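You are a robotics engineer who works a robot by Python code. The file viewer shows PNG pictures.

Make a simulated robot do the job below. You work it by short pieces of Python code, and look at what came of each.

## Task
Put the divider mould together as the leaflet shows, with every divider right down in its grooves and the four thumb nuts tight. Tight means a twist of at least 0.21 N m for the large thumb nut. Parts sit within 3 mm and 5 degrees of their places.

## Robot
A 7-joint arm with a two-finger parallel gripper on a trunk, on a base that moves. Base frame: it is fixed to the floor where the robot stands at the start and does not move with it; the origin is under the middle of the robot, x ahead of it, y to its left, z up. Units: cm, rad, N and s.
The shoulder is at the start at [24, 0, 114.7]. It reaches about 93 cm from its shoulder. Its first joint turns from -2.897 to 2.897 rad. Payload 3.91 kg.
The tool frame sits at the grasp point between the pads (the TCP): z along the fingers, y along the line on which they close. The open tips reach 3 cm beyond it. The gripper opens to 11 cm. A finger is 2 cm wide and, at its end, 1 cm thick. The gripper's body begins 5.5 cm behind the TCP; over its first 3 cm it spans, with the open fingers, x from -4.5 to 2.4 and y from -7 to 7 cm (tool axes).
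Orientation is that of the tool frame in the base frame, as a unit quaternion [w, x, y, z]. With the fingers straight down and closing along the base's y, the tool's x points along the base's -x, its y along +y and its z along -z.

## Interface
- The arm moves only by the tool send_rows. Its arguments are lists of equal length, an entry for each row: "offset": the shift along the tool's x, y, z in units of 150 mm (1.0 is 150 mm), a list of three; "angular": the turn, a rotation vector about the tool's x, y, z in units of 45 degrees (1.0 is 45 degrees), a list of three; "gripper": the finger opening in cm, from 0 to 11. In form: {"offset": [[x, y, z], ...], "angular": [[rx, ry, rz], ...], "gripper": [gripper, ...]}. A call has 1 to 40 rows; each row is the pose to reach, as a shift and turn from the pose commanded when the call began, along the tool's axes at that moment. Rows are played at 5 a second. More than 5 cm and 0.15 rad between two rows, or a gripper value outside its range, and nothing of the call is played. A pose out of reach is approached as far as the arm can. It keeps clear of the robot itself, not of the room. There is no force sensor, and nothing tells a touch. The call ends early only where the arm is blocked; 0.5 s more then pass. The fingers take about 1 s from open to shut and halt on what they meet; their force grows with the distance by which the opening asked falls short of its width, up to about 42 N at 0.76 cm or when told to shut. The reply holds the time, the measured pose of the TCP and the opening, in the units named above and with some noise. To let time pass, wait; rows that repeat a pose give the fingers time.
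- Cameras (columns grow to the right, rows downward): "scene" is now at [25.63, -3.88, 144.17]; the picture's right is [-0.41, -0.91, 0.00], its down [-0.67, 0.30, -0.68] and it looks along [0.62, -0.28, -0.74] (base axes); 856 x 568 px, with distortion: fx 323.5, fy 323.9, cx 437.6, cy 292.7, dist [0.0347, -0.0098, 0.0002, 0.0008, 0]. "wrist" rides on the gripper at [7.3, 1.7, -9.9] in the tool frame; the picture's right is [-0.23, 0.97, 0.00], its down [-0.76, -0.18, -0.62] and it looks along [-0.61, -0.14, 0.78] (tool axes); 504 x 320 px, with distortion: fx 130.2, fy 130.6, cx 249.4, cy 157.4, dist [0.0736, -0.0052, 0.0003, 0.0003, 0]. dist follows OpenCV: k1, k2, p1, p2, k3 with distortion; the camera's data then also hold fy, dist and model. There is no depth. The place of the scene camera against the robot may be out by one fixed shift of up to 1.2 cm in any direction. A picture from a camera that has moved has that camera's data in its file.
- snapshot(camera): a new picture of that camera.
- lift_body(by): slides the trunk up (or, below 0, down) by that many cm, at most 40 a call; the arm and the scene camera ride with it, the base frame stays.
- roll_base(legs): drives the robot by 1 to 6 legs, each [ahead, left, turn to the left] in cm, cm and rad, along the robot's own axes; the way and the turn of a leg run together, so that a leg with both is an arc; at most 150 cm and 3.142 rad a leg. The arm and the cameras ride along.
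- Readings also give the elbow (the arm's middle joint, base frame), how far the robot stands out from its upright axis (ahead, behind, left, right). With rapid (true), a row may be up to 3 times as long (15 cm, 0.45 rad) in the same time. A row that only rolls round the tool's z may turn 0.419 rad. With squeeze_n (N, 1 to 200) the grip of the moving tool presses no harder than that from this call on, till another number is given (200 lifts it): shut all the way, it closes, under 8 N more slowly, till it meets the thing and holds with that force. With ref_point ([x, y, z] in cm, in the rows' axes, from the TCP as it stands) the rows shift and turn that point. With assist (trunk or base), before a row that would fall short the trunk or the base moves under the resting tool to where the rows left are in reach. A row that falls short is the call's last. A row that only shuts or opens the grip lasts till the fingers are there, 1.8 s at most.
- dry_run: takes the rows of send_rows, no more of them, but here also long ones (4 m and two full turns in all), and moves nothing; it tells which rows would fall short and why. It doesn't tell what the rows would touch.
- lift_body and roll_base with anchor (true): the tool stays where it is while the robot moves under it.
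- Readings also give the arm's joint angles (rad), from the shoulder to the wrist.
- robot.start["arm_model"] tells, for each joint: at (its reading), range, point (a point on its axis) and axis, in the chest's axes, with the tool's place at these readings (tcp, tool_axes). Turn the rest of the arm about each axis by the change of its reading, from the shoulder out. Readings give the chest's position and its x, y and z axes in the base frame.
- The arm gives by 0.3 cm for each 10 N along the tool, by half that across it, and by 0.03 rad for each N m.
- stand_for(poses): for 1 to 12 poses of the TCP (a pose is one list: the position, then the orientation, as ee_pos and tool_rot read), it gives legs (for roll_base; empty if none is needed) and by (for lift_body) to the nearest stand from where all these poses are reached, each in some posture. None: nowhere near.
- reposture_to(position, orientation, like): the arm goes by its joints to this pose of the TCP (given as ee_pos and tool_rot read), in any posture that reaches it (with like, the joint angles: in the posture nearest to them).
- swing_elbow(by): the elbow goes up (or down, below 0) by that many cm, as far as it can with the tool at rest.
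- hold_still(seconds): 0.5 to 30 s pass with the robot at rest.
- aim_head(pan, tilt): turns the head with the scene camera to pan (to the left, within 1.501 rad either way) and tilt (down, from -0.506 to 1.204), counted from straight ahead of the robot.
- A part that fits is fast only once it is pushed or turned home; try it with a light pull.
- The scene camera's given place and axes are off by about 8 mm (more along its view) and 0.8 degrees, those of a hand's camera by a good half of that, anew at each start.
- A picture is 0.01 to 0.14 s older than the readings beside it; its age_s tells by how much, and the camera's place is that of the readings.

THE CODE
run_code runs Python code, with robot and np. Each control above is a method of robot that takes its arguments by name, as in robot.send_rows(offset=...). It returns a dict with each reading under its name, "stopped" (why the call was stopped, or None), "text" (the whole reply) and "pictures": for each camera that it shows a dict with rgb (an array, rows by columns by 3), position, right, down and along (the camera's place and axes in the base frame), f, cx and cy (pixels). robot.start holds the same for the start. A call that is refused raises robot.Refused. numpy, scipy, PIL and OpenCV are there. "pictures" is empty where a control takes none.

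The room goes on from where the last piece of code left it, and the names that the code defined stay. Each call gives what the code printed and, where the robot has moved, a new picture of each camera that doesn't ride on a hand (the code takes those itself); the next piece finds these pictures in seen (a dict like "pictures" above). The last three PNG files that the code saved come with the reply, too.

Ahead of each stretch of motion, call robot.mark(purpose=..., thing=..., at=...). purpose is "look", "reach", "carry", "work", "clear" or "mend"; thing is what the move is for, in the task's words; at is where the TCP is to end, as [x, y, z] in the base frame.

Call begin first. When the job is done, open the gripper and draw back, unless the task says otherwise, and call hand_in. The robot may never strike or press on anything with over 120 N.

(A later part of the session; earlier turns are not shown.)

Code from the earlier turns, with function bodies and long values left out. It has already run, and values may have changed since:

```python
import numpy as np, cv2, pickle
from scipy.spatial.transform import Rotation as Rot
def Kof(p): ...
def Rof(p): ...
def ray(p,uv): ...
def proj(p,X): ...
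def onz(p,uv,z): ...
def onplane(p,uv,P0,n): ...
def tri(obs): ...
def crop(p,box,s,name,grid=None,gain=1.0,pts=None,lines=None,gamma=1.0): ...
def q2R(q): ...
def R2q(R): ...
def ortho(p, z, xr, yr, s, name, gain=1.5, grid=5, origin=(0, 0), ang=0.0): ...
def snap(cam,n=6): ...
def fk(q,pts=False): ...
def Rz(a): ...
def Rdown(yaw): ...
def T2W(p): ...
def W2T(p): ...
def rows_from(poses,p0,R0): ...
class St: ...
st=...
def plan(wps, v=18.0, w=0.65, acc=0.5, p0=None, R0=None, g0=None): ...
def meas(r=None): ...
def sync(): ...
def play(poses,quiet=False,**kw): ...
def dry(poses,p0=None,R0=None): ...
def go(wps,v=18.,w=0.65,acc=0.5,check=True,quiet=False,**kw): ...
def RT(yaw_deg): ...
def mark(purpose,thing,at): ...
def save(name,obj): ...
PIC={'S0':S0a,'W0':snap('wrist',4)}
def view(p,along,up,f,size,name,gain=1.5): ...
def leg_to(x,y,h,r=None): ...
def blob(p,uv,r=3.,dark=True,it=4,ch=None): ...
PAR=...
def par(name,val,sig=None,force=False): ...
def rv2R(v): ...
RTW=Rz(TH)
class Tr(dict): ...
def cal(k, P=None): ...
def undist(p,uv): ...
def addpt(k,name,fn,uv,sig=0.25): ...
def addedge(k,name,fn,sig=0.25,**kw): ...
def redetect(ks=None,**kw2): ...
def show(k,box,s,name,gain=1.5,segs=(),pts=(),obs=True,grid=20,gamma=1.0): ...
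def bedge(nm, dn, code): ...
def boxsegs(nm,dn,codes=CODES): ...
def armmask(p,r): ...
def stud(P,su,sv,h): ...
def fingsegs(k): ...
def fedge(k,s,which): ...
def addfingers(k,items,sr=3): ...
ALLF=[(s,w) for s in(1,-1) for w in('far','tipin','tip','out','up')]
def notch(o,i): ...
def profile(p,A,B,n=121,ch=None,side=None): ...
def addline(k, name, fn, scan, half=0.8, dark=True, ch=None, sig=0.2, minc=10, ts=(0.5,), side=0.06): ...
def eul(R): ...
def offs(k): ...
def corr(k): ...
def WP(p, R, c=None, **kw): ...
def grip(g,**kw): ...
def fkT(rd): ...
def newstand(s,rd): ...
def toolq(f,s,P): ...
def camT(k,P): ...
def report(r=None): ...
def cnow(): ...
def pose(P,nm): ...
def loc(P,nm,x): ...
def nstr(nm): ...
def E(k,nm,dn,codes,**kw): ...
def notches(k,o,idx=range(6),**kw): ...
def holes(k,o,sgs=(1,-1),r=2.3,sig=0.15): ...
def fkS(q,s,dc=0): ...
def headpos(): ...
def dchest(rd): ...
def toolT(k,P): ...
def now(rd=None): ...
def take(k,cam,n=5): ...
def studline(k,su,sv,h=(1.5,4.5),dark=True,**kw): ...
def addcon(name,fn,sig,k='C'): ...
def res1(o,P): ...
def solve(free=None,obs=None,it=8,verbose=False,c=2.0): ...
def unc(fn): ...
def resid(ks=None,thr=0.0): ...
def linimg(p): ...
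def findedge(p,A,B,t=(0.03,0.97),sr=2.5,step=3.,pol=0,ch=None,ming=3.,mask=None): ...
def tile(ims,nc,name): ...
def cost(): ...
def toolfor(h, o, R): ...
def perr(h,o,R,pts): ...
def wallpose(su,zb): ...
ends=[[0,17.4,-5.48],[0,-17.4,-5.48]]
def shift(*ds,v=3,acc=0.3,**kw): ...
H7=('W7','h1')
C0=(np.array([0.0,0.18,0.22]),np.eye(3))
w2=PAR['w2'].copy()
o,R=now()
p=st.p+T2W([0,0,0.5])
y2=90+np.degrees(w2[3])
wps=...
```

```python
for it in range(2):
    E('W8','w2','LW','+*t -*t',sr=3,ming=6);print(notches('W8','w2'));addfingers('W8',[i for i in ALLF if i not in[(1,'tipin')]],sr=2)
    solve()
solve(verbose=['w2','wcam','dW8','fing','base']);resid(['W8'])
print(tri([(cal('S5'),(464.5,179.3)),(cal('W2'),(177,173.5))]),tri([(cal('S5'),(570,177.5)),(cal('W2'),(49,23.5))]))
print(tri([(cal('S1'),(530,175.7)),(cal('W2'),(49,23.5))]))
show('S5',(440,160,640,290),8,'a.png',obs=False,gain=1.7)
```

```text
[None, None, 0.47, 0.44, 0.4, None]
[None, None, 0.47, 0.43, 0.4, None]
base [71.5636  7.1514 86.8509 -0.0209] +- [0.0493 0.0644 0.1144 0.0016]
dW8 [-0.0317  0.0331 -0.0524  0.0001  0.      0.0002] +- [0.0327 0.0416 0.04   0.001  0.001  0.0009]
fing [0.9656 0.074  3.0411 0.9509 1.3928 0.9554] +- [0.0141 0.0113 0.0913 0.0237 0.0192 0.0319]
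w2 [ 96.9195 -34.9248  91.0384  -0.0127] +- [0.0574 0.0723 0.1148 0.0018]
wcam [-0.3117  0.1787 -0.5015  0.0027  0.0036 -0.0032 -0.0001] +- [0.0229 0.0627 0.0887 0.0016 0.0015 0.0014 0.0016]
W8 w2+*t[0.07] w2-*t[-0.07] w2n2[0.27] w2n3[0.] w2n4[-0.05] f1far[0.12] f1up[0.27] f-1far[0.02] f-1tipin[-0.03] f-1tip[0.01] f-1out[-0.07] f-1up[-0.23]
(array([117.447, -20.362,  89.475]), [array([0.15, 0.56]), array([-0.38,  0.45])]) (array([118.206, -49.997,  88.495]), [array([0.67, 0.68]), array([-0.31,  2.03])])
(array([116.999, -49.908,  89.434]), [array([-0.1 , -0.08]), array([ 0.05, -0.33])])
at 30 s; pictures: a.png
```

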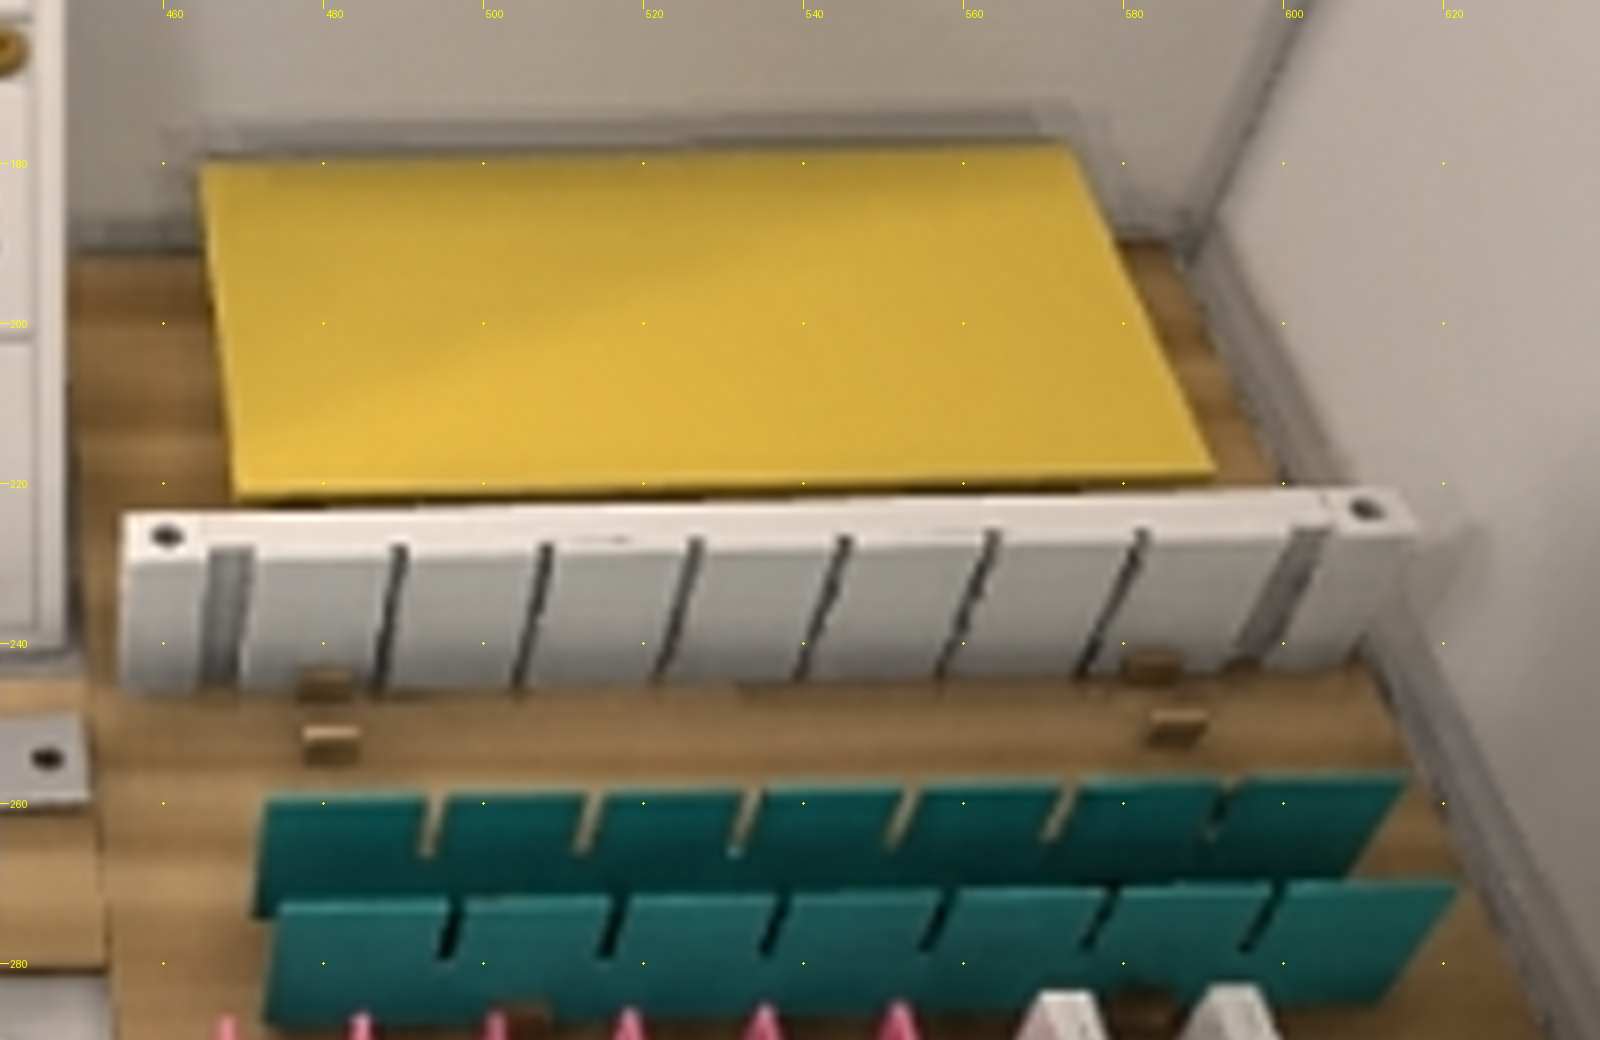

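```python
print(onz(cal('S5'),[(469,221),(591.5,218)],89.45))
par('liner',[108.8,-35.1,89.45,-0.014]);par('LD',[16.8,29.6,0.3],[5,5,0.1])
for it in range(3):
    for k in('S1','S2','S5','S7'): E(k,'liner','LD','+*t *+t *-t',sr=2.5,ming=5)
    E('S5','liner','LD','-*b',sr=2.5,ming=5);E('S7','liner','LD','-*b',sr=2.5,ming=5)
    E('W2','liner','LD','+*t *+t *-t -*t',sr=3,ming=5);E('W8','liner','LD','+*t -*t',sr=3,ming=5)
    solve()
solve(verbose=['liner','LD','w2']);resid(thr=0.4)
lo=PAR['liner'][0]-PAR['LD'][0]/2; print('liner near edge',lo)
assert lo>100.2
w2=PAR['w2'];o,R=now()
r=shift([w2[0]-o[0],w2[1]-o[1],-1.5],[0,0,90.5-o[2]+1.5],v=7,acc=0.4)
r=grip(0,squeeze_n=40)
take('W9','wrist')
show('W9',(0,0,504,320),3,'b.png',segs=boxsegs('w2','LW',['-*t','+*t'])+boxsegs('liner','LD',['-*t','+*t','-*b']),gain=1.6)
```

```text
[[100.808 -20.002  89.45 ]
 [100.539 -49.837  89.45 ]]
LD [16.8198 29.8245  0.5951] +- [0.0629 0.0505 0.0491]
liner [109.0079 -35.1086  89.2668  -0.0129] +- [0.0782 0.0889 0.1264 0.0021]
w2 [ 96.9084 -34.9386  91.0373  -0.0133] +- [0.0551 0.071  0.1144 0.0017]
W1 tipNR[-0.61  0.41] base+*t[0.46]
W0 f1tip[-0.42]
liner near edge 100.59797350242039
t 31.4 tool [ 97.045 -34.843  90.539] yaw 89.56 [-3.3  3.6] | act-cmd [0.007 0.057 0.303] [-3.3  3.6  5.4] dq [-2.7  2.9 -4.2 -0.4 -5.9  4.4 -1.5] | gap 3.55 q [-0.161, 1.686, 1.855, 1.175, 1.347, 1.356, -2.534] cz 114.65 
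t 32.2 tool [ 97.011 -34.863  90.541] yaw 89.62 [-3.3  3.9] | act-cmd [-0.027  0.037  0.305] [-3.2  3.9  6.4] dq [-2.7  3.1 -4.2  0.6 -6.1  4.5 -3.5] | gap 1.98 q [-0.161, 1.686, 1.855, 1.176, 1.347, 1.356, -2.536] cz 114.65
at 32 s; pictures: scene, b.png
```

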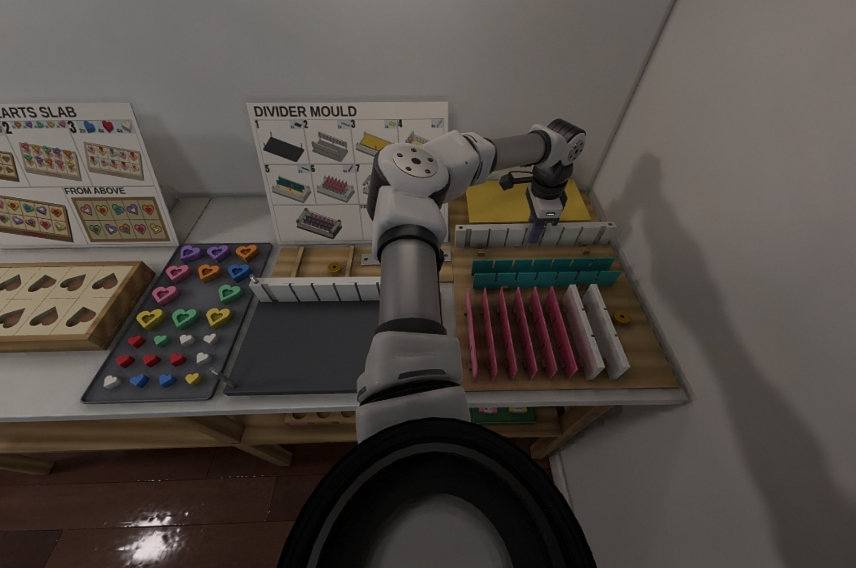

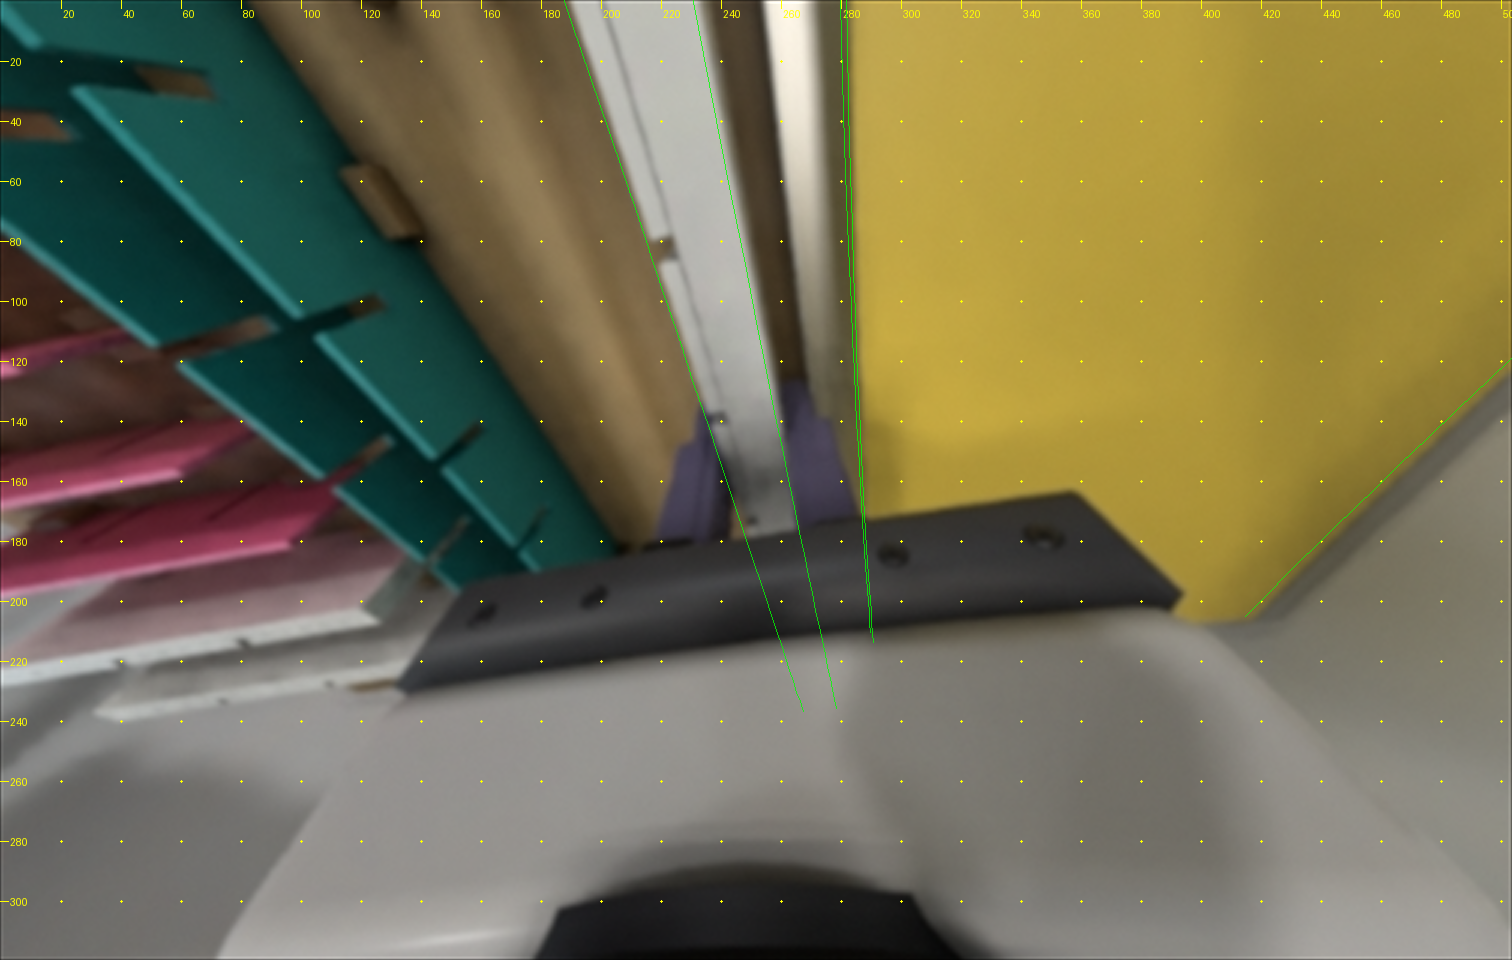

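```python
par('h2',[0,0,0.5,np.pi,0,0],[0.1,0.3,0.3,0.01,0.02,0.02],force=True);H9=('W9','h2')
for it in range(2):
    E('W9',H9,'LW','+*t -*t',sr=3,ming=6);print(notches('W9',H9));E('W9','liner','LD','+*t -*t',sr=3,ming=5)
    addcon('h2rest',lambda P:loc(P,H9,[[0,17,0],[0,-17,0]])[:,2]-P['w2'][2],0.06)
    addcon('h2v',lambda P:loc(P,H9,[0,0,0])[1]-P['w2'][1],0.05)
    addcon('h2mid',lambda P:P['h2'][0]-P['h2'][5]*1.8,0.03)
    solve()
solve(verbose=['h2','dW9']);resid(['W9'])
o,R=now();T,RT_=toolfor('h2',*wallpose(-1,8.3));print(T,eul(RT_))
mark('carry','long wall',T2W(T-[0,0,8.3]))
C0=(np.array([-0.03,0.18,0.22]),Rot.from_rotvec([-0.003,0,0.003]).as_matrix())
wps=[WP([o[0],o[1],97],89.5,C0,v=9,r=3),WP([86,-31,104],80,C0,r=6),WP([73,-15,104.5],-5,C0,r=8),WP(T+[0,0,3.5],RT_,C0,r=1.5),WP(T,RT_,C0,v=4)]
r=go(wps,v=18,w=0.6)
print(perr('h2',*wallpose(-1,7.65),ends))
take('W10','wrist');take('S10','scene');H10=('W10','h2')
show('W10',(0,0,504,320),3,'a.png',segs=boxsegs('base','BD',['+*t','-*t']),gain=1.6)
show('S10',(150,230,470,430),5.5,'b.png',gain=1.7,segs=boxsegs(H10,'LW',['-*t','-*b','+*t','-+*','--*','+*b']))
```

```text
[None, None, None, None, 0.42, None]
[None, None, None, None, 0.42, None]
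dW9 [-0.0439 -0.0023 -0.0421  0.0003  0.0006 -0.0001] +- [0.0297 0.0399 0.0356 0.001  0.0009 0.001 ]
h2 [-0.0113  0.072   0.5255  3.1372 -0.0019 -0.0016] +- [0.0235 0.0247 0.1025 0.0034 0.0027 0.0146]
W9 h2+*t[-0.03] h2-*t[0.07] h2n4[-0.] liner+*t[0.05] liner-*t[0.02]
[ 62.08    7.263 100.128] (np.float64(-90.947), array([1.9, 1.6]))
t 40.5 tool [ 61.971   7.179 100.028] yaw -90.81 [8.6 3.2] | act-cmd [-0.139  0.095  0.12 ] [3.7 1.6 5.4] dq [-3.8  3.  -3.6  1.5 -2.9  2.9 -3.4] | gap 1.98 q [-1.866, 1.59, 1.375, 2.494, 1.408, 1.681, 0.949] cz 114.75 
[[-0.076 -0.052  0.435]
 [-0.158 -0.051  0.666]]
at 41 s; pictures: scene, a.png, b.png
```

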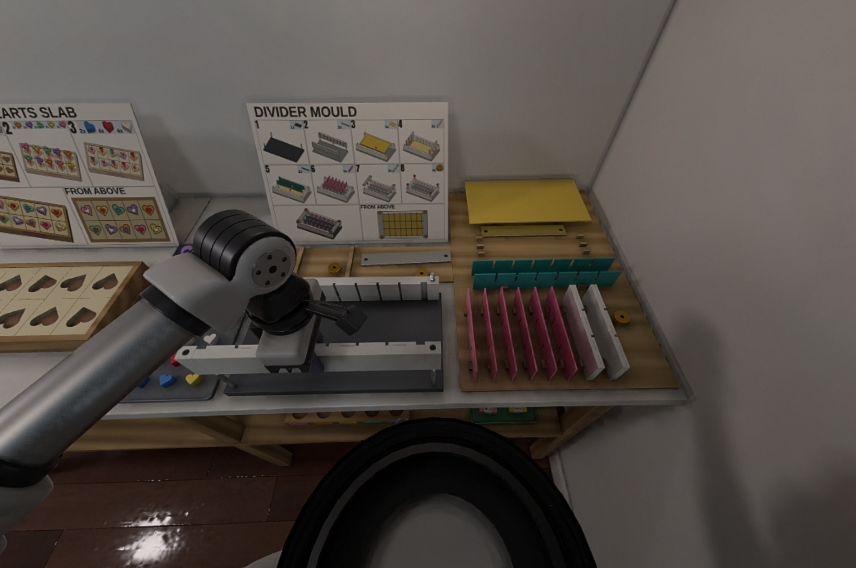

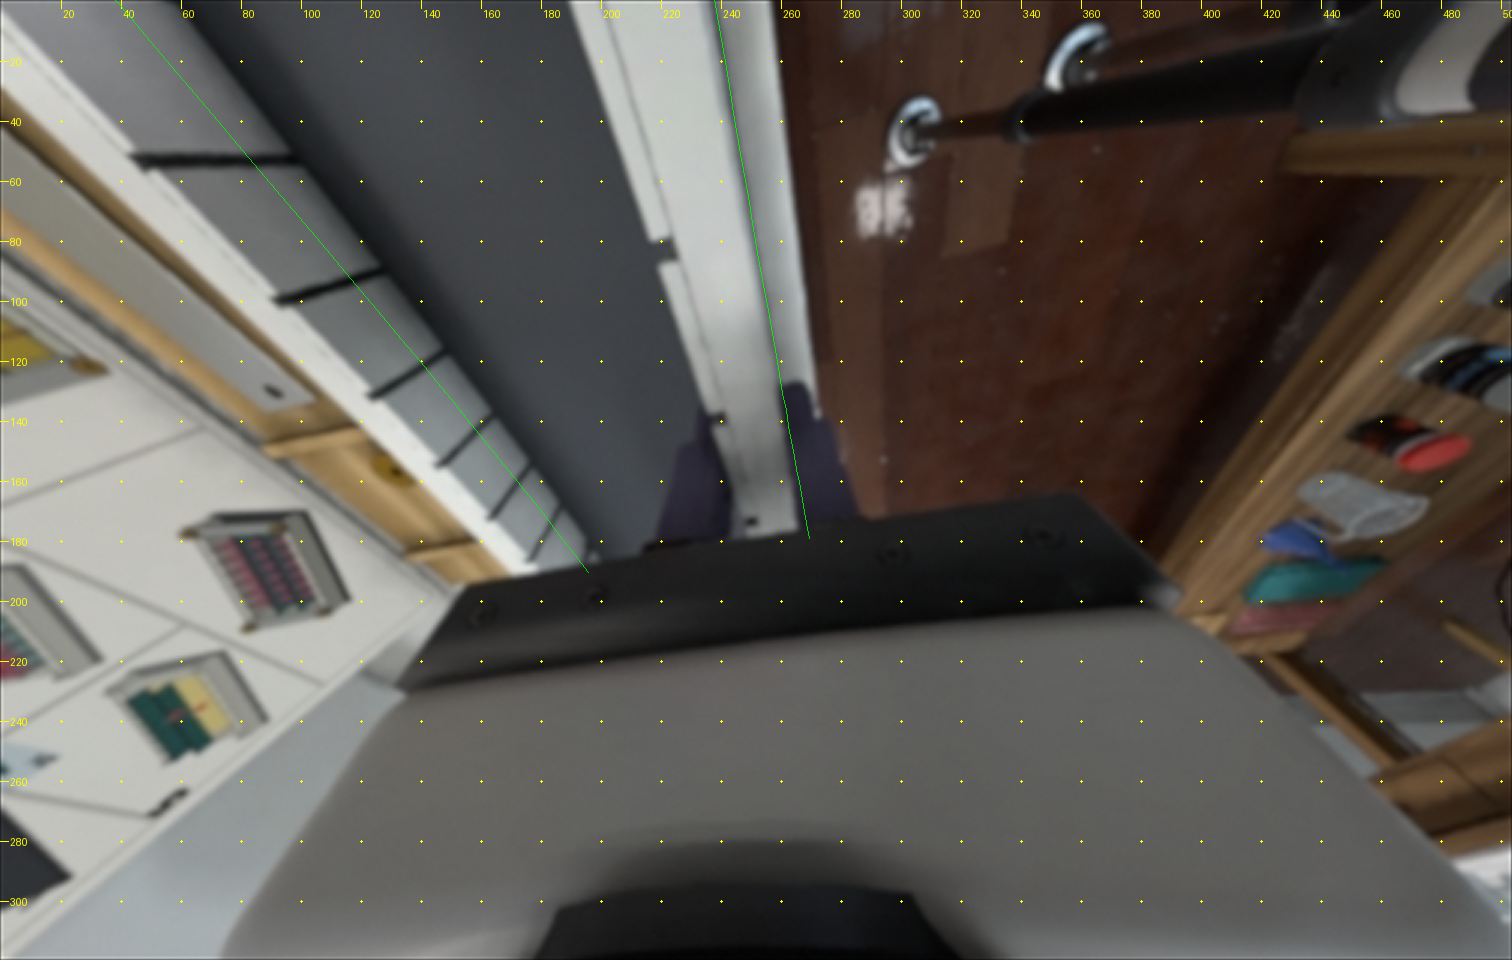

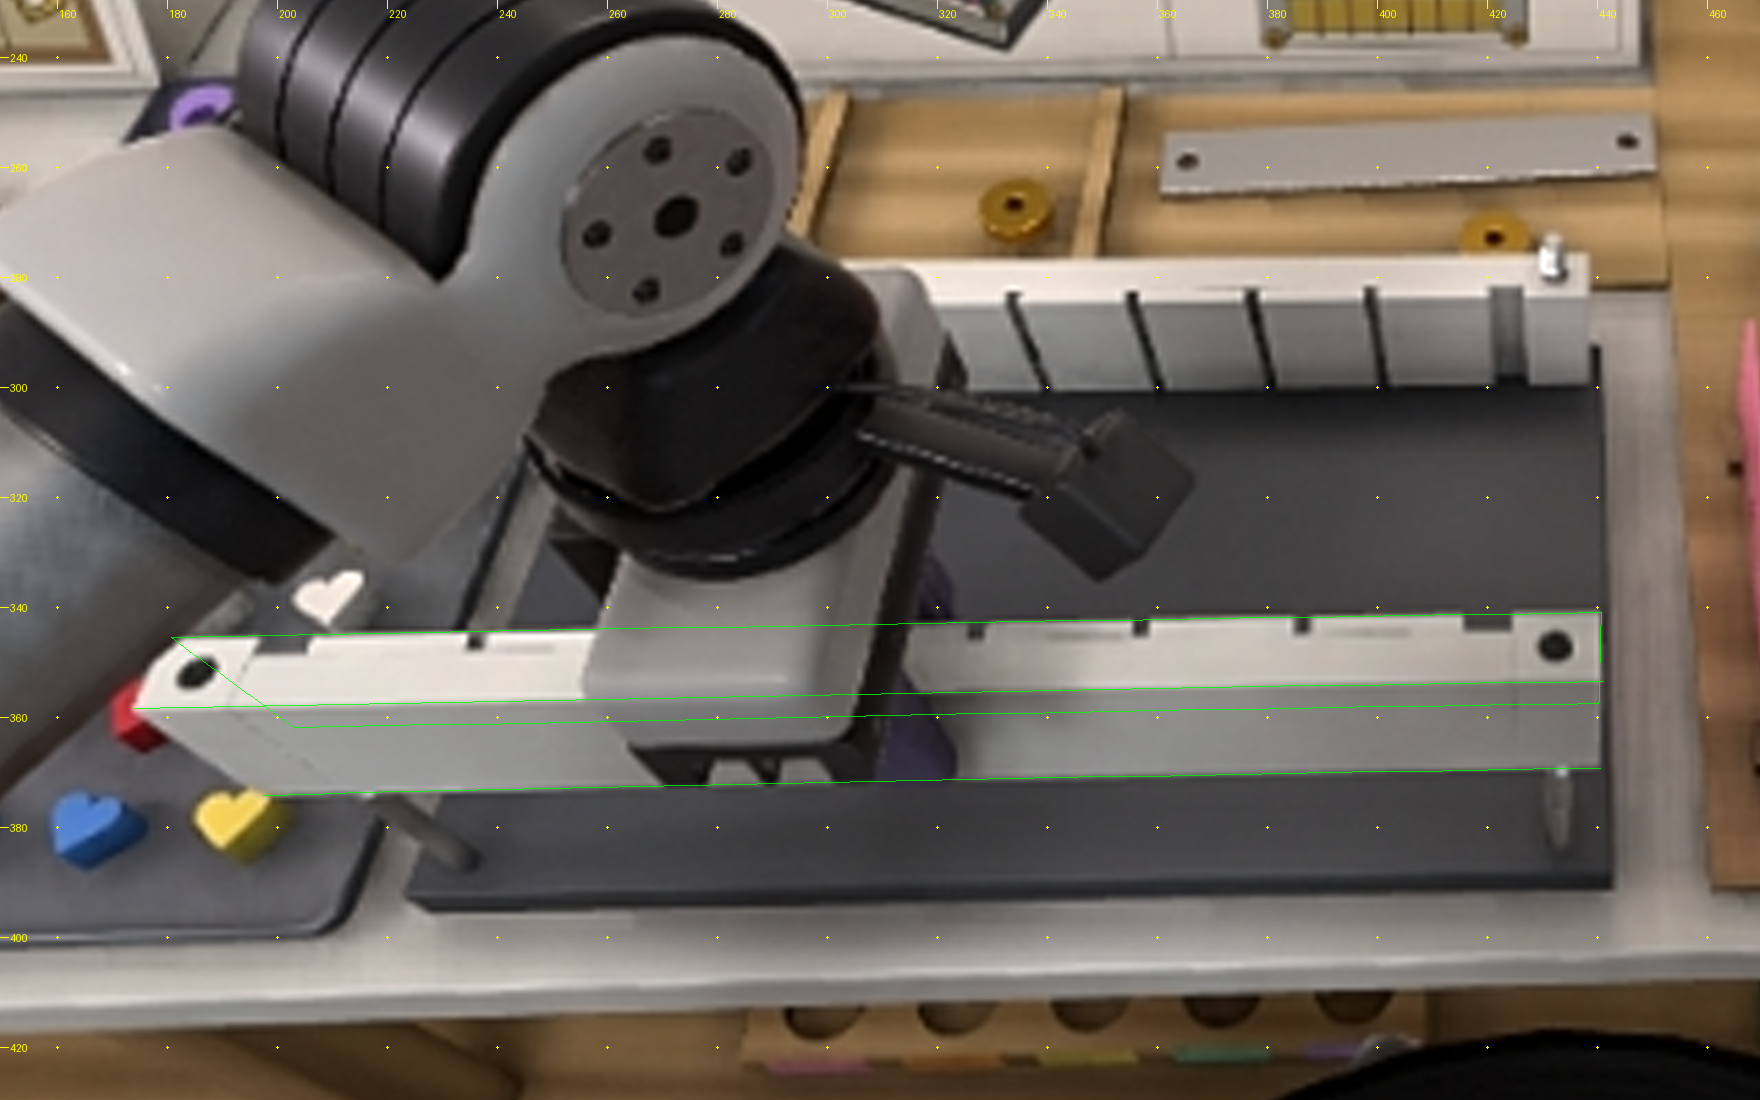

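```python
o,R=wallpose(1,0);par('wf',[o[0],o[1],o[2],PAR['base'][3]],[0.2,0.2,1,0.01],force=True)
addcon('wfz',lambda P:P['wf'][2]-P['base'][2]-P['LW'][2],0.01)
holes('S10',H10,r=4.2)
def basetop(k,codes='*+t *-t',t=(0.03,0.97)):
    E(k,'base','BD',codes,sr=2,ming=6,t=t); E(k,'base','BD','-*b',sr=2,ming=6);E(k,'base','BD','-*t',sr=1.5,ming=2)
for nm in('b1L','b1R','nutA','nutC'): addpt('S10',nm,(lambda P,nm=nm:P[nm]),blob(PIC['S10'],proj(cal('S10'),PAR[nm]),2),0.25)
addpt('W10','b1L',lambda P:P['b1L'],blob(PIC['W10'],proj(cal('W10'),PAR['b1L']),3),0.3)
for it in range(2):
    E('S10','base','BD','*-t',sr=2,ming=6); E('S10','base','BD','-*b',sr=2,ming=6);E('S10','base','BD','-*t',sr=1.5,ming=2)
    E('S10',H10,'LW','-*t +*t +*b',sr=2,ming=4);E('S10',H10,'LW','+-* ++* *+t',sr=2,ming=5,t=(0.1,0.9))
    E('W10',H10,'LW','-*t',sr=2,ming=6);notches('W10',H10)
    E('W10','wf','LW','-*t +*t',sr=2.5,ming=4);print(notches('W10','wf'))
    for k in('S10','S8'): E(k,'wf','LW','-*t +*t',sr=2,ming=4);notches(k,'wf')
    solve()
solve(verbose=['h2','dW10','dS10','wf','base','LW','hs','ss']);resid(['W10','S10','S8'])
for sg in(1,-1): print(sg,*unc(lambda P:loc(P,H10,[0,-sg*P['hs'][0]/2,-P['LW'][2]])-stud(P,-1,sg,P['sh'][0])))
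print(wallpose(1,0)[0])
```

```text
[0.43, 0.41, 0.44, 0.47, 0.55, None]
[0.44, 0.42, 0.45, 0.49, 0.55, None]
LW [ 1.9953 37.2533  5.5464] +- [0.0075 0.0427 0.0331]
base [71.5689  7.1331 86.8628 -0.0204] +- [0.0435 0.0566 0.1036 0.0015]
dS10 [ 0.0021  0.0016 -0.0115 -0.0001 -0.0001 -0.0001] +- [0.0239 0.0243 0.026  0.0004 0.0004 0.0004]
dW10 [ 0.007   0.024  -0.0143  0.0004  0.0006  0.0007] +- [0.0363 0.0339 0.0387 0.0009 0.0009 0.0008]
h2 [-0.0269  0.0747  0.5707  3.1395 -0.0009 -0.0069] +- [0.0122 0.0229 0.099  0.0019 0.0021 0.0056]
hs [34.809] +- [0.0371]
ss [19.0265] +- [0.035]
wf [81.1353  6.8668 92.4117 -0.022 ] +- [0.0526 0.0631 0.1047 0.0026]
S10 h2h1[-0.2  -0.02] h2h-1[ 0.06 -0.06] b1L[0.03 0.06] b1R[ 0.06 -0.03] nutA[-0.01  0.01] nutC[-0.02  0.02] base*-t[-0.03] base-*b[-0.12] base-*t[0.1] h2-*t[0.01] h2+*t[-0.17] h2+*b[-0.03] h2++*[0.03] h2*+t[0.05] wf-*t[-0.03] wf+*t[-0.08] wfn0[-0.02] wfn1[0.01] wfn2[-0.04] wfn3[-0.06]
W10 b1L[-0.12  0.11] h2-*t[0.04] h2n4[0.29] wf-*t[-0.01] wf+*t[0.11] wfn0[0.1] wfn1[-0.03] wfn2[0.02] wfn3[0.06] wfn4[-0.07]
S8 wf-*t[-0.02] wf+*t[-0.] wfn3[-0.04] wfn4[-0.06] wfn5[0.03]
1 [-0.187  0.011  0.714] [0.045 0.027 0.069]
-1 [-0.006  0.009  0.405] [0.049 0.027 0.088]
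[81.08   6.939 92.409]
at 41 s; pictures: none, as the robot has not moved
```

```python
def nudge(d=(0,0,0),rv=(0,0,0),then=None,v=2,acc=0.3,**kw):
    p=st.p+T2W(d);R=rv2R(T2W(np.array(rv)/1000.))@st.R;w=[dict(p=p,R=R)]
    if then is not None: w.append(dict(p=p+T2W(then)))
    return go(w,v=v,acc=acc,check=False,**kw)
e0=perr('h2',*wallpose(-1,7.65),ends);print(e0)
r=nudge([0.085,0,-0.25],[0,0,-4])
e=perr('h2',*wallpose(-1,7.65),ends);print(e)
```

```text
[[-0.023 -0.017  0.399]
 [-0.179 -0.016  0.695]]
t 41.2 tool [62.194  7.143 99.831] yaw -91.19 [0.6 4. ] | act-cmd [-0.001  0.06   0.173] [-4.3  2.4  2.8] dq [-0.7  0.9 -5.1 -4.7 -9.   2.5  1.5] | gap 1.98 q [-1.861, 1.585, 1.382, 2.487, 1.41, 1.677, 0.958] cz 114.75 
[[ 0.088 -0.111  0.349]
 [ 0.17  -0.113  0.337]]
at 41 s; pictures: scene
```

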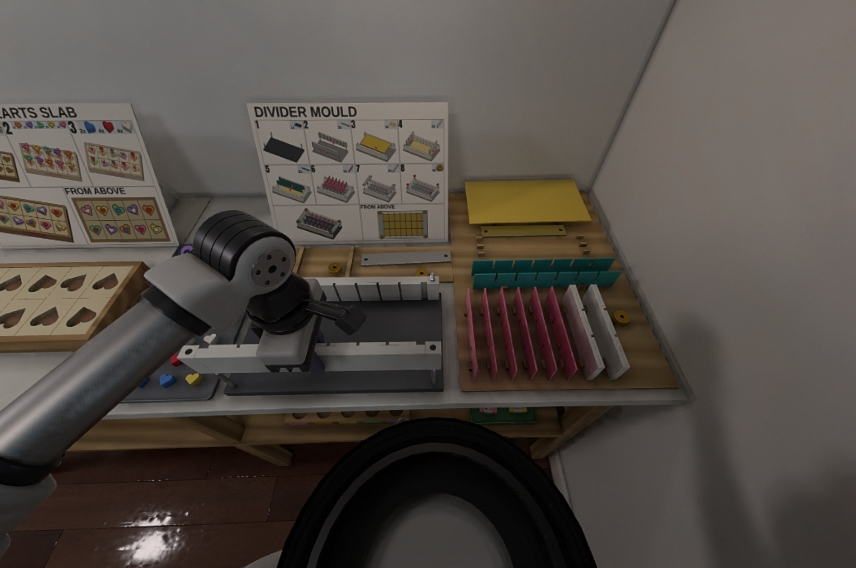

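```python
def hold(s):
    r=robot.hold_still(seconds=s);st.last=r;st.log.append((st.p.copy(),st.R.copy(),{a:b for a,b in r.items() if a!='pictures'}));report(r);return r
hold(0.6);print(perr('h2',*wallpose(-1,7.65),ends))
hold(0.6);print(perr('h2',*wallpose(-1,7.65),ends))
```

```text
t 41.8 tool [62.194  7.143 99.831] yaw -91.19 [0.6 4. ] | act-cmd [-0.001  0.06   0.173] [-4.3  2.4  2.8] dq [-0.7  0.9 -5.1 -4.7 -9.   2.5  1.5] | gap 1.98 q [-1.861, 1.585, 1.382, 2.487, 1.41, 1.677, 0.958] cz 114.75 
[[ 0.088 -0.111  0.349]
 [ 0.17  -0.113  0.337]]
t 42.4 tool [62.194  7.143 99.831] yaw -91.19 [0.6 4. ] | act-cmd [-0.001  0.06   0.173] [-4.3  2.4  2.8] dq [-0.7  0.9 -5.1 -4.7 -9.   2.5  1.5] | gap 1.98 q [-1.861, 1.585, 1.382, 2.487, 1.41, 1.677, 0.958] cz 114.75 
[[ 0.088 -0.111  0.349]
 [ 0.17  -0.113  0.337]]
at 42 s; pictures: scene
```

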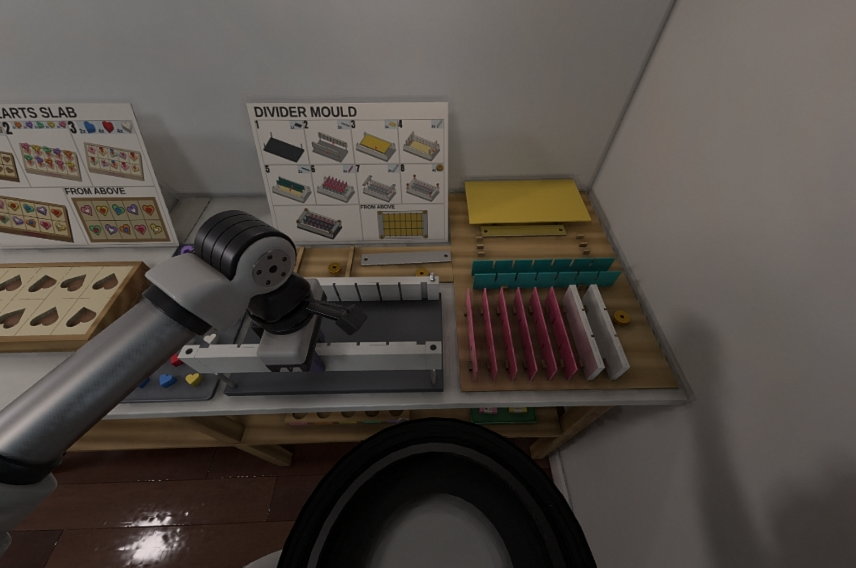

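```python
take('W11','wrist',4);take('S11','scene',4);H11=('W11','h2')
par('dW11',[0]*6,[0.2]*3+[0.004]*3)
holes('S11',H11,r=4.2)
for nm in('b1L','b1R','nutA','nutC'): addpt('S11',nm,(lambda P,nm=nm:P[nm]),blob(PIC['S11'],proj(cal('S11'),PAR[nm]),2),0.25)
addpt('W11','b1L',lambda P:P['b1L'],blob(PIC['W11'],proj(cal('W11'),PAR['b1L']),3),0.3)
for it in range(2):
    E('S11','base','BD','*-t',sr=2,ming=6); E('S11','base','BD','-*b',sr=2,ming=6);E('S11','base','BD','-*t',sr=1.5,ming=2)
    E('S11',H11,'LW','-*t +*t +*b',sr=2,ming=4);E('S11',H11,'LW','+-* ++* *+t',sr=2,ming=5,t=(0.1,0.9))
    E('W11',H11,'LW','-*t',sr=2,ming=6);notches('W11',H11)
    E('W11','wf','LW','-*t +*t',sr=2.5,ming=4);notches('W11','wf')
    solve()
solve(verbose=['h2','dW10','dW11','dS11']);resid(['W11','S11'])
for sg in(1,-1): print(sg,*unc(lambda P:loc(P,H11,[0,-sg*P['hs'][0]/2,-P['LW'][2]])-stud(P,-1,sg,P['sh'][0])))
for cp,cR,rd in st.log[1:]:
    o,R=now(rd);e=Rot.from_matrix(R@(RTW.T@cR).T).as_rotvec();d=o-W2T(cp)
    print(rd['t'],d,np.round(e*1000,1),'wrist',d+np.cross(e,[0,0,20.5]))
```

```text
dS11 [ 0.004   0.0009 -0.0045 -0.     -0.     -0.    ] +- [0.0238 0.0245 0.0261 0.0004 0.0004 0.0004]
dW10 [ 0.0101  0.0205 -0.0144  0.0004  0.0006  0.0009] +- [0.0357 0.0332 0.0381 0.0009 0.0009 0.0008]
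dW11 [-0.0264 -0.0042 -0.0234 -0.     -0.0001 -0.0006] +- [0.0416 0.0379 0.0529 0.0017 0.0017 0.0012]
h2 [-0.0262  0.0825  0.5759  3.1394 -0.0007 -0.006 ] +- [0.0114 0.0224 0.0986 0.0018 0.002  0.0047]
S11 h2h1[-0.19 -0.06] h2h-1[ 0.03 -0.05] b1L[0.03 0.04] b1R[ 0.07 -0.04] nutA[0.01 0.01] nutC[-0.02  0.03] base*-t[0.06] base-*b[-0.08] base-*t[0.08] h2-*t[0.05] h2+*t[-0.13] h2+*b[0.] h2++*[0.04] h2*+t[0.12]
W11 b1L[-0.07  0.08] h2-*t[0.02] h2n4[0.16] wf-*t[-0.06] wf+*t[0.06] wfn0[-0.03] wfn1[0.08] wfn2[0.02] wfn3[-0.04] wfn4[-0.1]
1 [ 0.152 -0.111  0.34 ] [0.042 0.027 0.07 ]
-1 [ 0.047 -0.108  0.35 ] [0.05  0.027 0.095]
8.9 [-0.013  0.15   0.246] [0.3 2.2 3.8] wrist [0.033 0.143 0.246]
10.3 [0.031 0.176 0.187] [0.1 5.6 7.6] wrist [0.146 0.173 0.187]
11.1 [0.014 0.173 0.226] [-0.4 -3.4  5.9] wrist [-0.057  0.181  0.226]
15.7 [-0.168  0.229  0.436] [-1.1  1.2  0.3] wrist [-0.143  0.252  0.436]
16.8 [-0.021  0.074  0.409] [-5.5 -3.1  2.9] wrist [-0.085  0.187  0.409]
17.7 [-0.124  0.191  0.395] [-0.8  1.8  5.2] wrist [-0.086  0.207  0.395]
19.2 [-0.087  0.194  0.304] [-1.6  1.5  3.9] wrist [-0.057  0.226  0.304]
21.8 [-0.024  0.14   0.612] [-7.8 -1.1  0.5] wrist [-0.046  0.299  0.612]
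22.3 [-0.001  0.138  0.923] [-7.8 -2.3  0.4] wrist [-0.048  0.299  0.923]
23.1 [-0.194  0.107  0.537] [-1.2 -5.5  0.3] wrist [-0.306  0.131  0.537]
29.8 [-0.114 -0.022  0.251] [-1.   3.1  3.8] wrist [-0.051 -0.002  0.251]
31.4 [0.024 0.074 0.291] [-2.3  3.4  5.5] wrist [0.094 0.122 0.291]
32.2 [-0.01   0.054  0.282] [-2.3  3.7  6.6] wrist [0.066 0.1   0.282]
40.5 [-0.152  0.09   0.006] [4.5 2.  5.6] wrist [-0.112 -0.003  0.006]
41.2 [-0.008  0.048  0.053] [-4.4  2.4  2.8] wrist [0.041 0.137 0.053]
41.8 [-0.008  0.048  0.053] [-4.4  2.4  2.8] wrist [0.041 0.137 0.053]
42.4 [-0.008  0.048  0.053] [-4.4  2.4  2.8] wrist [0.041 0.137 0.053]
at 42 s; pictures: none, as the robot has not moved
```

```python
r=shift([-0.10,0.11,-0.12],v=0.6)
e=perr('h2',*wallpose(-1,7.65),ends);print(e)
if np.abs(e[:,:2].mean(0)).max()<0.06:
    r=shift([0,0,-0.7],v=1.2);print(perr('h2',*wallpose(-1,7.65),ends))
```

```text
t 43.3 tool [61.954  7.261 99.662] yaw -91.22 [-0.5  4.5] | act-cmd [-0.141  0.067  0.124] [-5.5  3.   2.3] dq [-5.3 -0.6 -4.3 -1.9 -9.1  2.5  3.8] | gap 1.98 q [-1.871, 1.581, 1.386, 2.491, 1.414, 1.677, 0.965] cz 114.75 
[[-0.169  0.008  0.197]
 [-0.068  0.006  0.148]]
at 43 s; pictures: scene
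```

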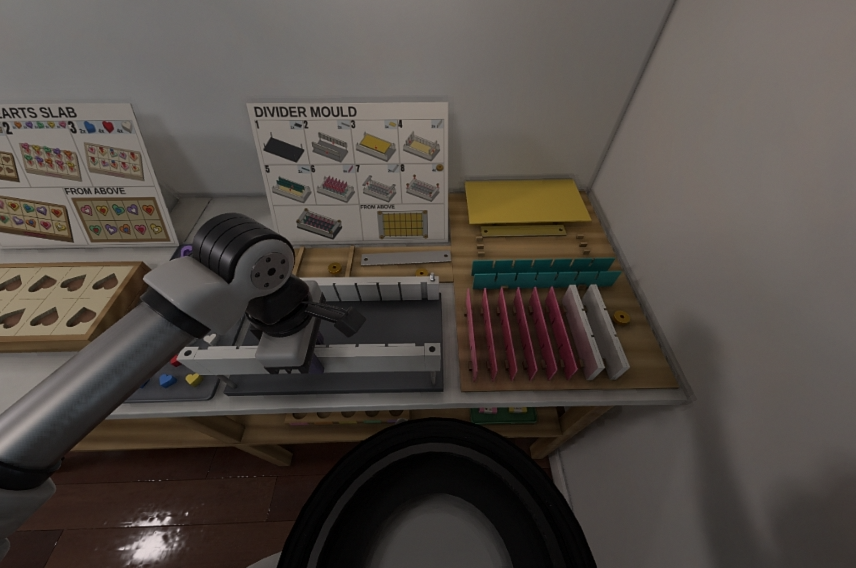

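```python
r=shift([0.04,-0.02,-0.03],v=0.6)
e=perr('h2',*wallpose(-1,7.65),ends);print(e)
```

```text
t 43.6 tool [61.954  7.261 99.662] yaw -91.22 [-0.5  4.5] | act-cmd [-0.181  0.087  0.154] [-5.5  3.   2.3] dq [ -6.9  -0.5  -5.4  -1.4 -10.1   3.    4.8] | gap 1.98 q [-1.871, 1.581, 1.386, 2.491, 1.414, 1.677, 0.965] cz 114.75 
[[-0.169  0.008  0.197]
 [-0.068  0.006  0.148]]
at 44 s; pictures: scene
```

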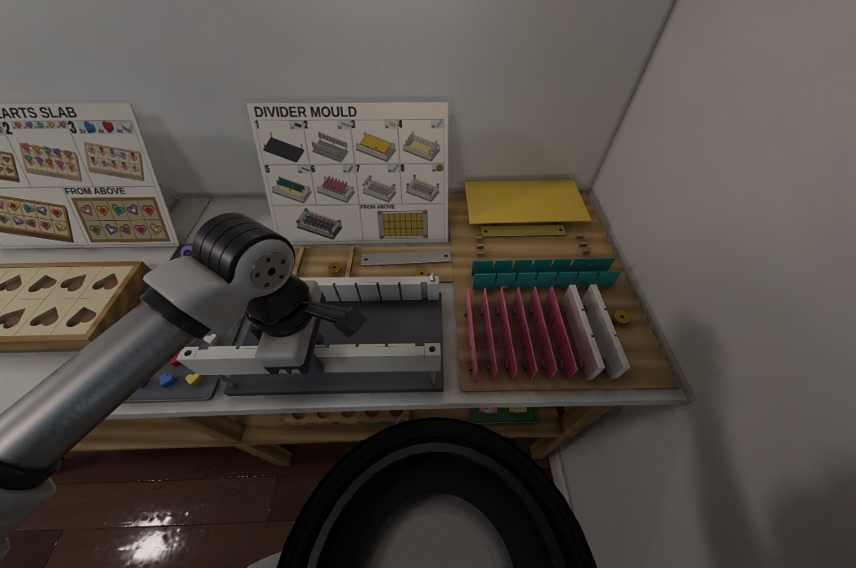

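```python
r=shift([0.03,0,-0.08],[0,0,-0.55],v=0.8)
e=perr('h2',*wallpose(-1,7.65),ends);print(e)
```

```text
t 45.1 tool [62.095  7.318 99.088] yaw -91.20 [1.9 3.3] | act-cmd [-0.07   0.145  0.21 ] [-3.1  1.7  2.6] dq [-4.4  1.1 -6.6 -3.8 -9.1  3.2  4.6] | gap 1.98 q [-1.869, 1.576, 1.405, 2.491, 1.435, 1.67, 0.965] cz 114.75 
[[-0.017  0.077 -0.419]
 [ 0.075  0.075 -0.383]]
at 45 s; pictures: scene
```

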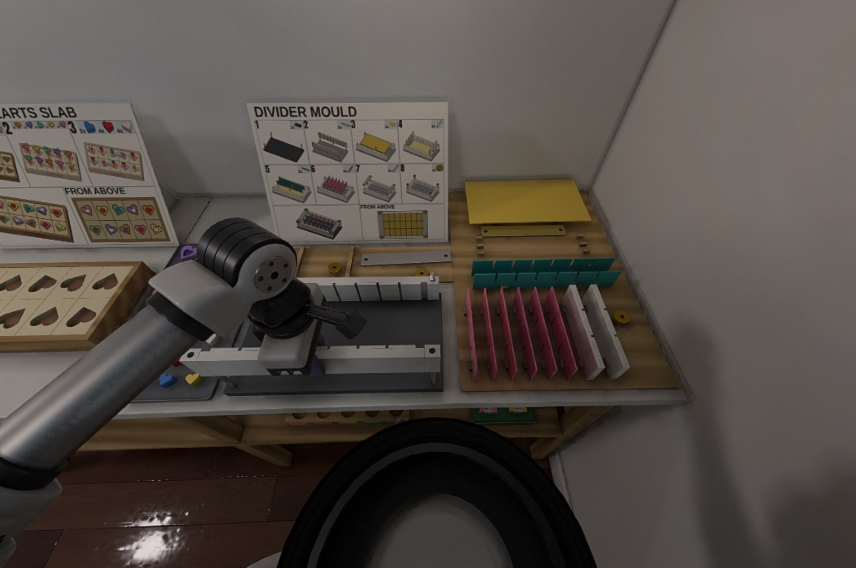

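```python
r=shift([0,-0.03,-1.0],v=3)
c=cnow()
assert c[0][2]<0.4
r=shift([0,0,-6.65],v=4.5,acc=0.5)
e=perr('h2',*wallpose(-1,0),ends);print(e)
take('W12','wrist',3);take('S12','scene',4);H12=('W12','h2')
show('S12',(180,320,460,420),6,'a.png',segs=boxsegs(H12,'LW',['-*t','+*b','+*t','++*','+-*']),gain=1.7)
```

```text
t 46.1 tool [62.095  7.328 98.046] yaw -91.21 [0.2 5.2] | act-cmd [-0.069  0.185  0.168] [-4.7  3.6  2.4] dq [-4.6  0.5 -5.2 -5.7 -9.9  3.4  7. ] | gap 1.98 q [-1.871, 1.564, 1.438, 2.494, 1.466, 1.66, 0.967] cz 114.75 
t 48.4 tool [61.96   7.19  91.836] yaw -91.24 [26.3 -0.1] | act-cmd [-0.204  0.046  0.609] [21.4 -1.7  1.8] dq [  0.8  13.5 -15.6  14.2  -2.7  11.3 -15.7] | gap 1.98 q [-1.874, 1.511, 1.646, 2.512, 1.688, 1.59, 0.955] cz 114.91 
[[-0.148  0.075 -0.443]
 [-0.03   0.061  0.446]]
at 48 s; pictures: scene, a.png
```

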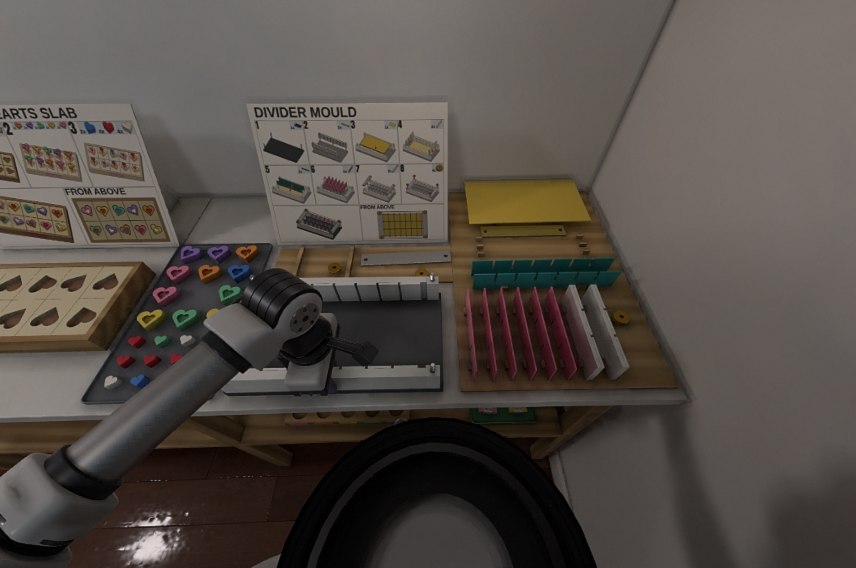

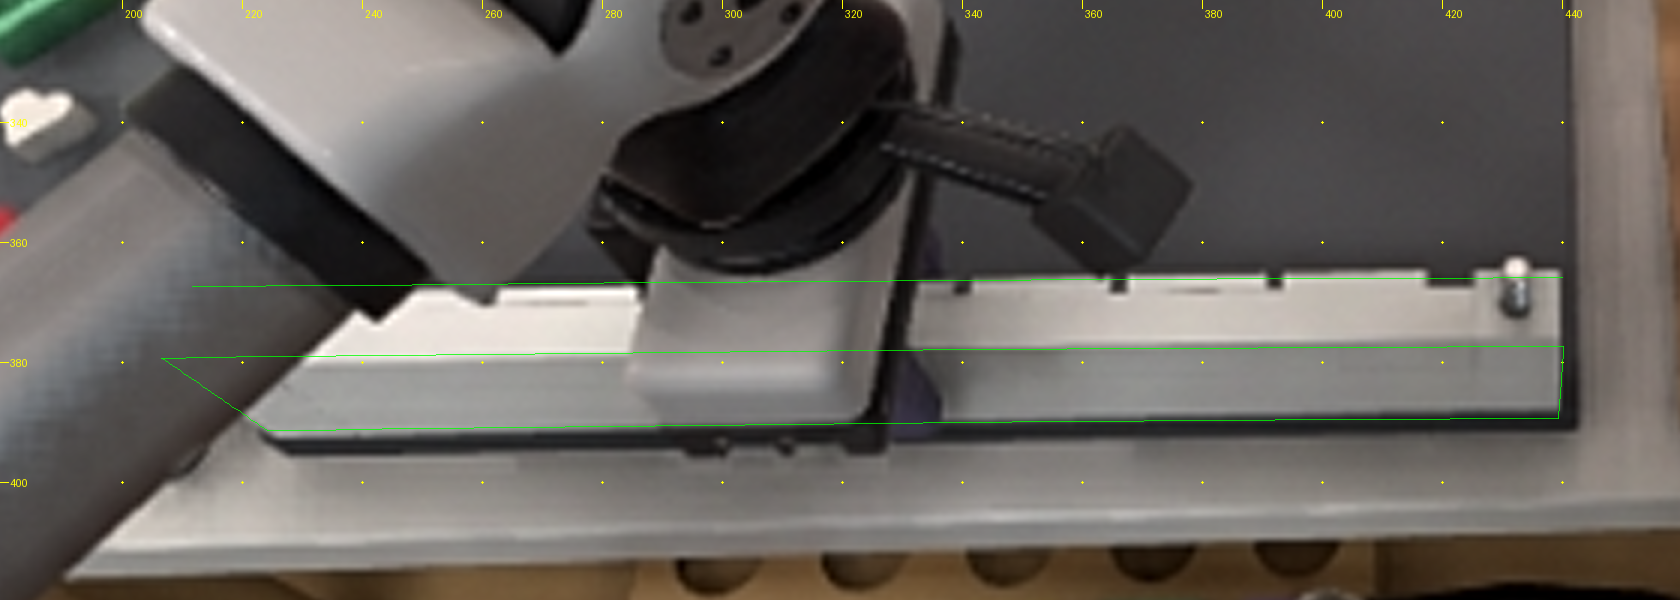

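```python
p=cal('W10');o,R=toolT('W10',PAR)
for uv in [(132,229),(394,198),(157,194),(358,163),(74,315),(503,305),(136,233),(388,203)]:
    X=onplane(p,uv,o+R@[2.4,0,0],R[:,0]);print(uv,R.T@(X-o))
print('long dividers',onz(cal('S10'),[(472.5,260),(615,257.5),(474.5,273),(621.5,270.7)],90.6))
par('DL',[0.3,30.7,5.0],[0.1,2,2]);par('d1',[86.6,-35,90.6,-0.014]);par('d2',[82.6,-35,90.6,-0.014])
def tb(k,x0,x1,y0,y1,z0,z1):
    o,R=toolT(k,PAR);S=[]
    for x in(x0,x1):
        for y in(y0,y1): S.append((o+R@[x,y,z0],o+R@[x,y,z1]))
        for z in(z0,z1): S.append((o+R@[x,y0,z],o+R@[x,y1,z]))
    for y in(y0,y1):
        for z in(z0,z1): S.append((o+R@[x0,y,z],o+R@[x1,y,z]))
    return S
ims=[show(k,b,7,None,obs=False,segs=tb(k,-2.4,2.4,-5.2,5.2,-11.5,-5.5),gain=1.7) for k,b in [('S2',(520,90,660,215)),('S5',(270,170,390,290)),('S10',(240,270,380,390)),('S1',(380,130,490,240))]]
tile(ims,2,'a.png')
show('W3',(230,0,500,190),6,'b.png',obs=False,segs=boxsegs('d1','DL')+boxsegs('d2','DL'),gain=1.8)
```

```text
(132, 229) [ 2.4   -5.197 -7.501]
(394, 198) [ 2.4    5.406 -7.489]
(157, 194) [ 2.4   -5.161 -5.658]
(358, 163) [ 2.4    5.422 -5.656]
(74, 315) [ 2.4   -5.084 -9.845]
(503, 305) [ 2.4    5.341 -9.826]
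(136, 233) [ 2.4   -4.835 -7.711]
(388, 203) [ 2.4    5.122 -7.65 ]
long dividers [[ 87.314 -19.421  90.6  ]
 [ 86.778 -50.192  90.6  ]
 [ 83.63  -19.472  90.6  ]
 [ 83.036 -50.189  90.6  ]]
at 48 s; pictures: a.png, b.png
```

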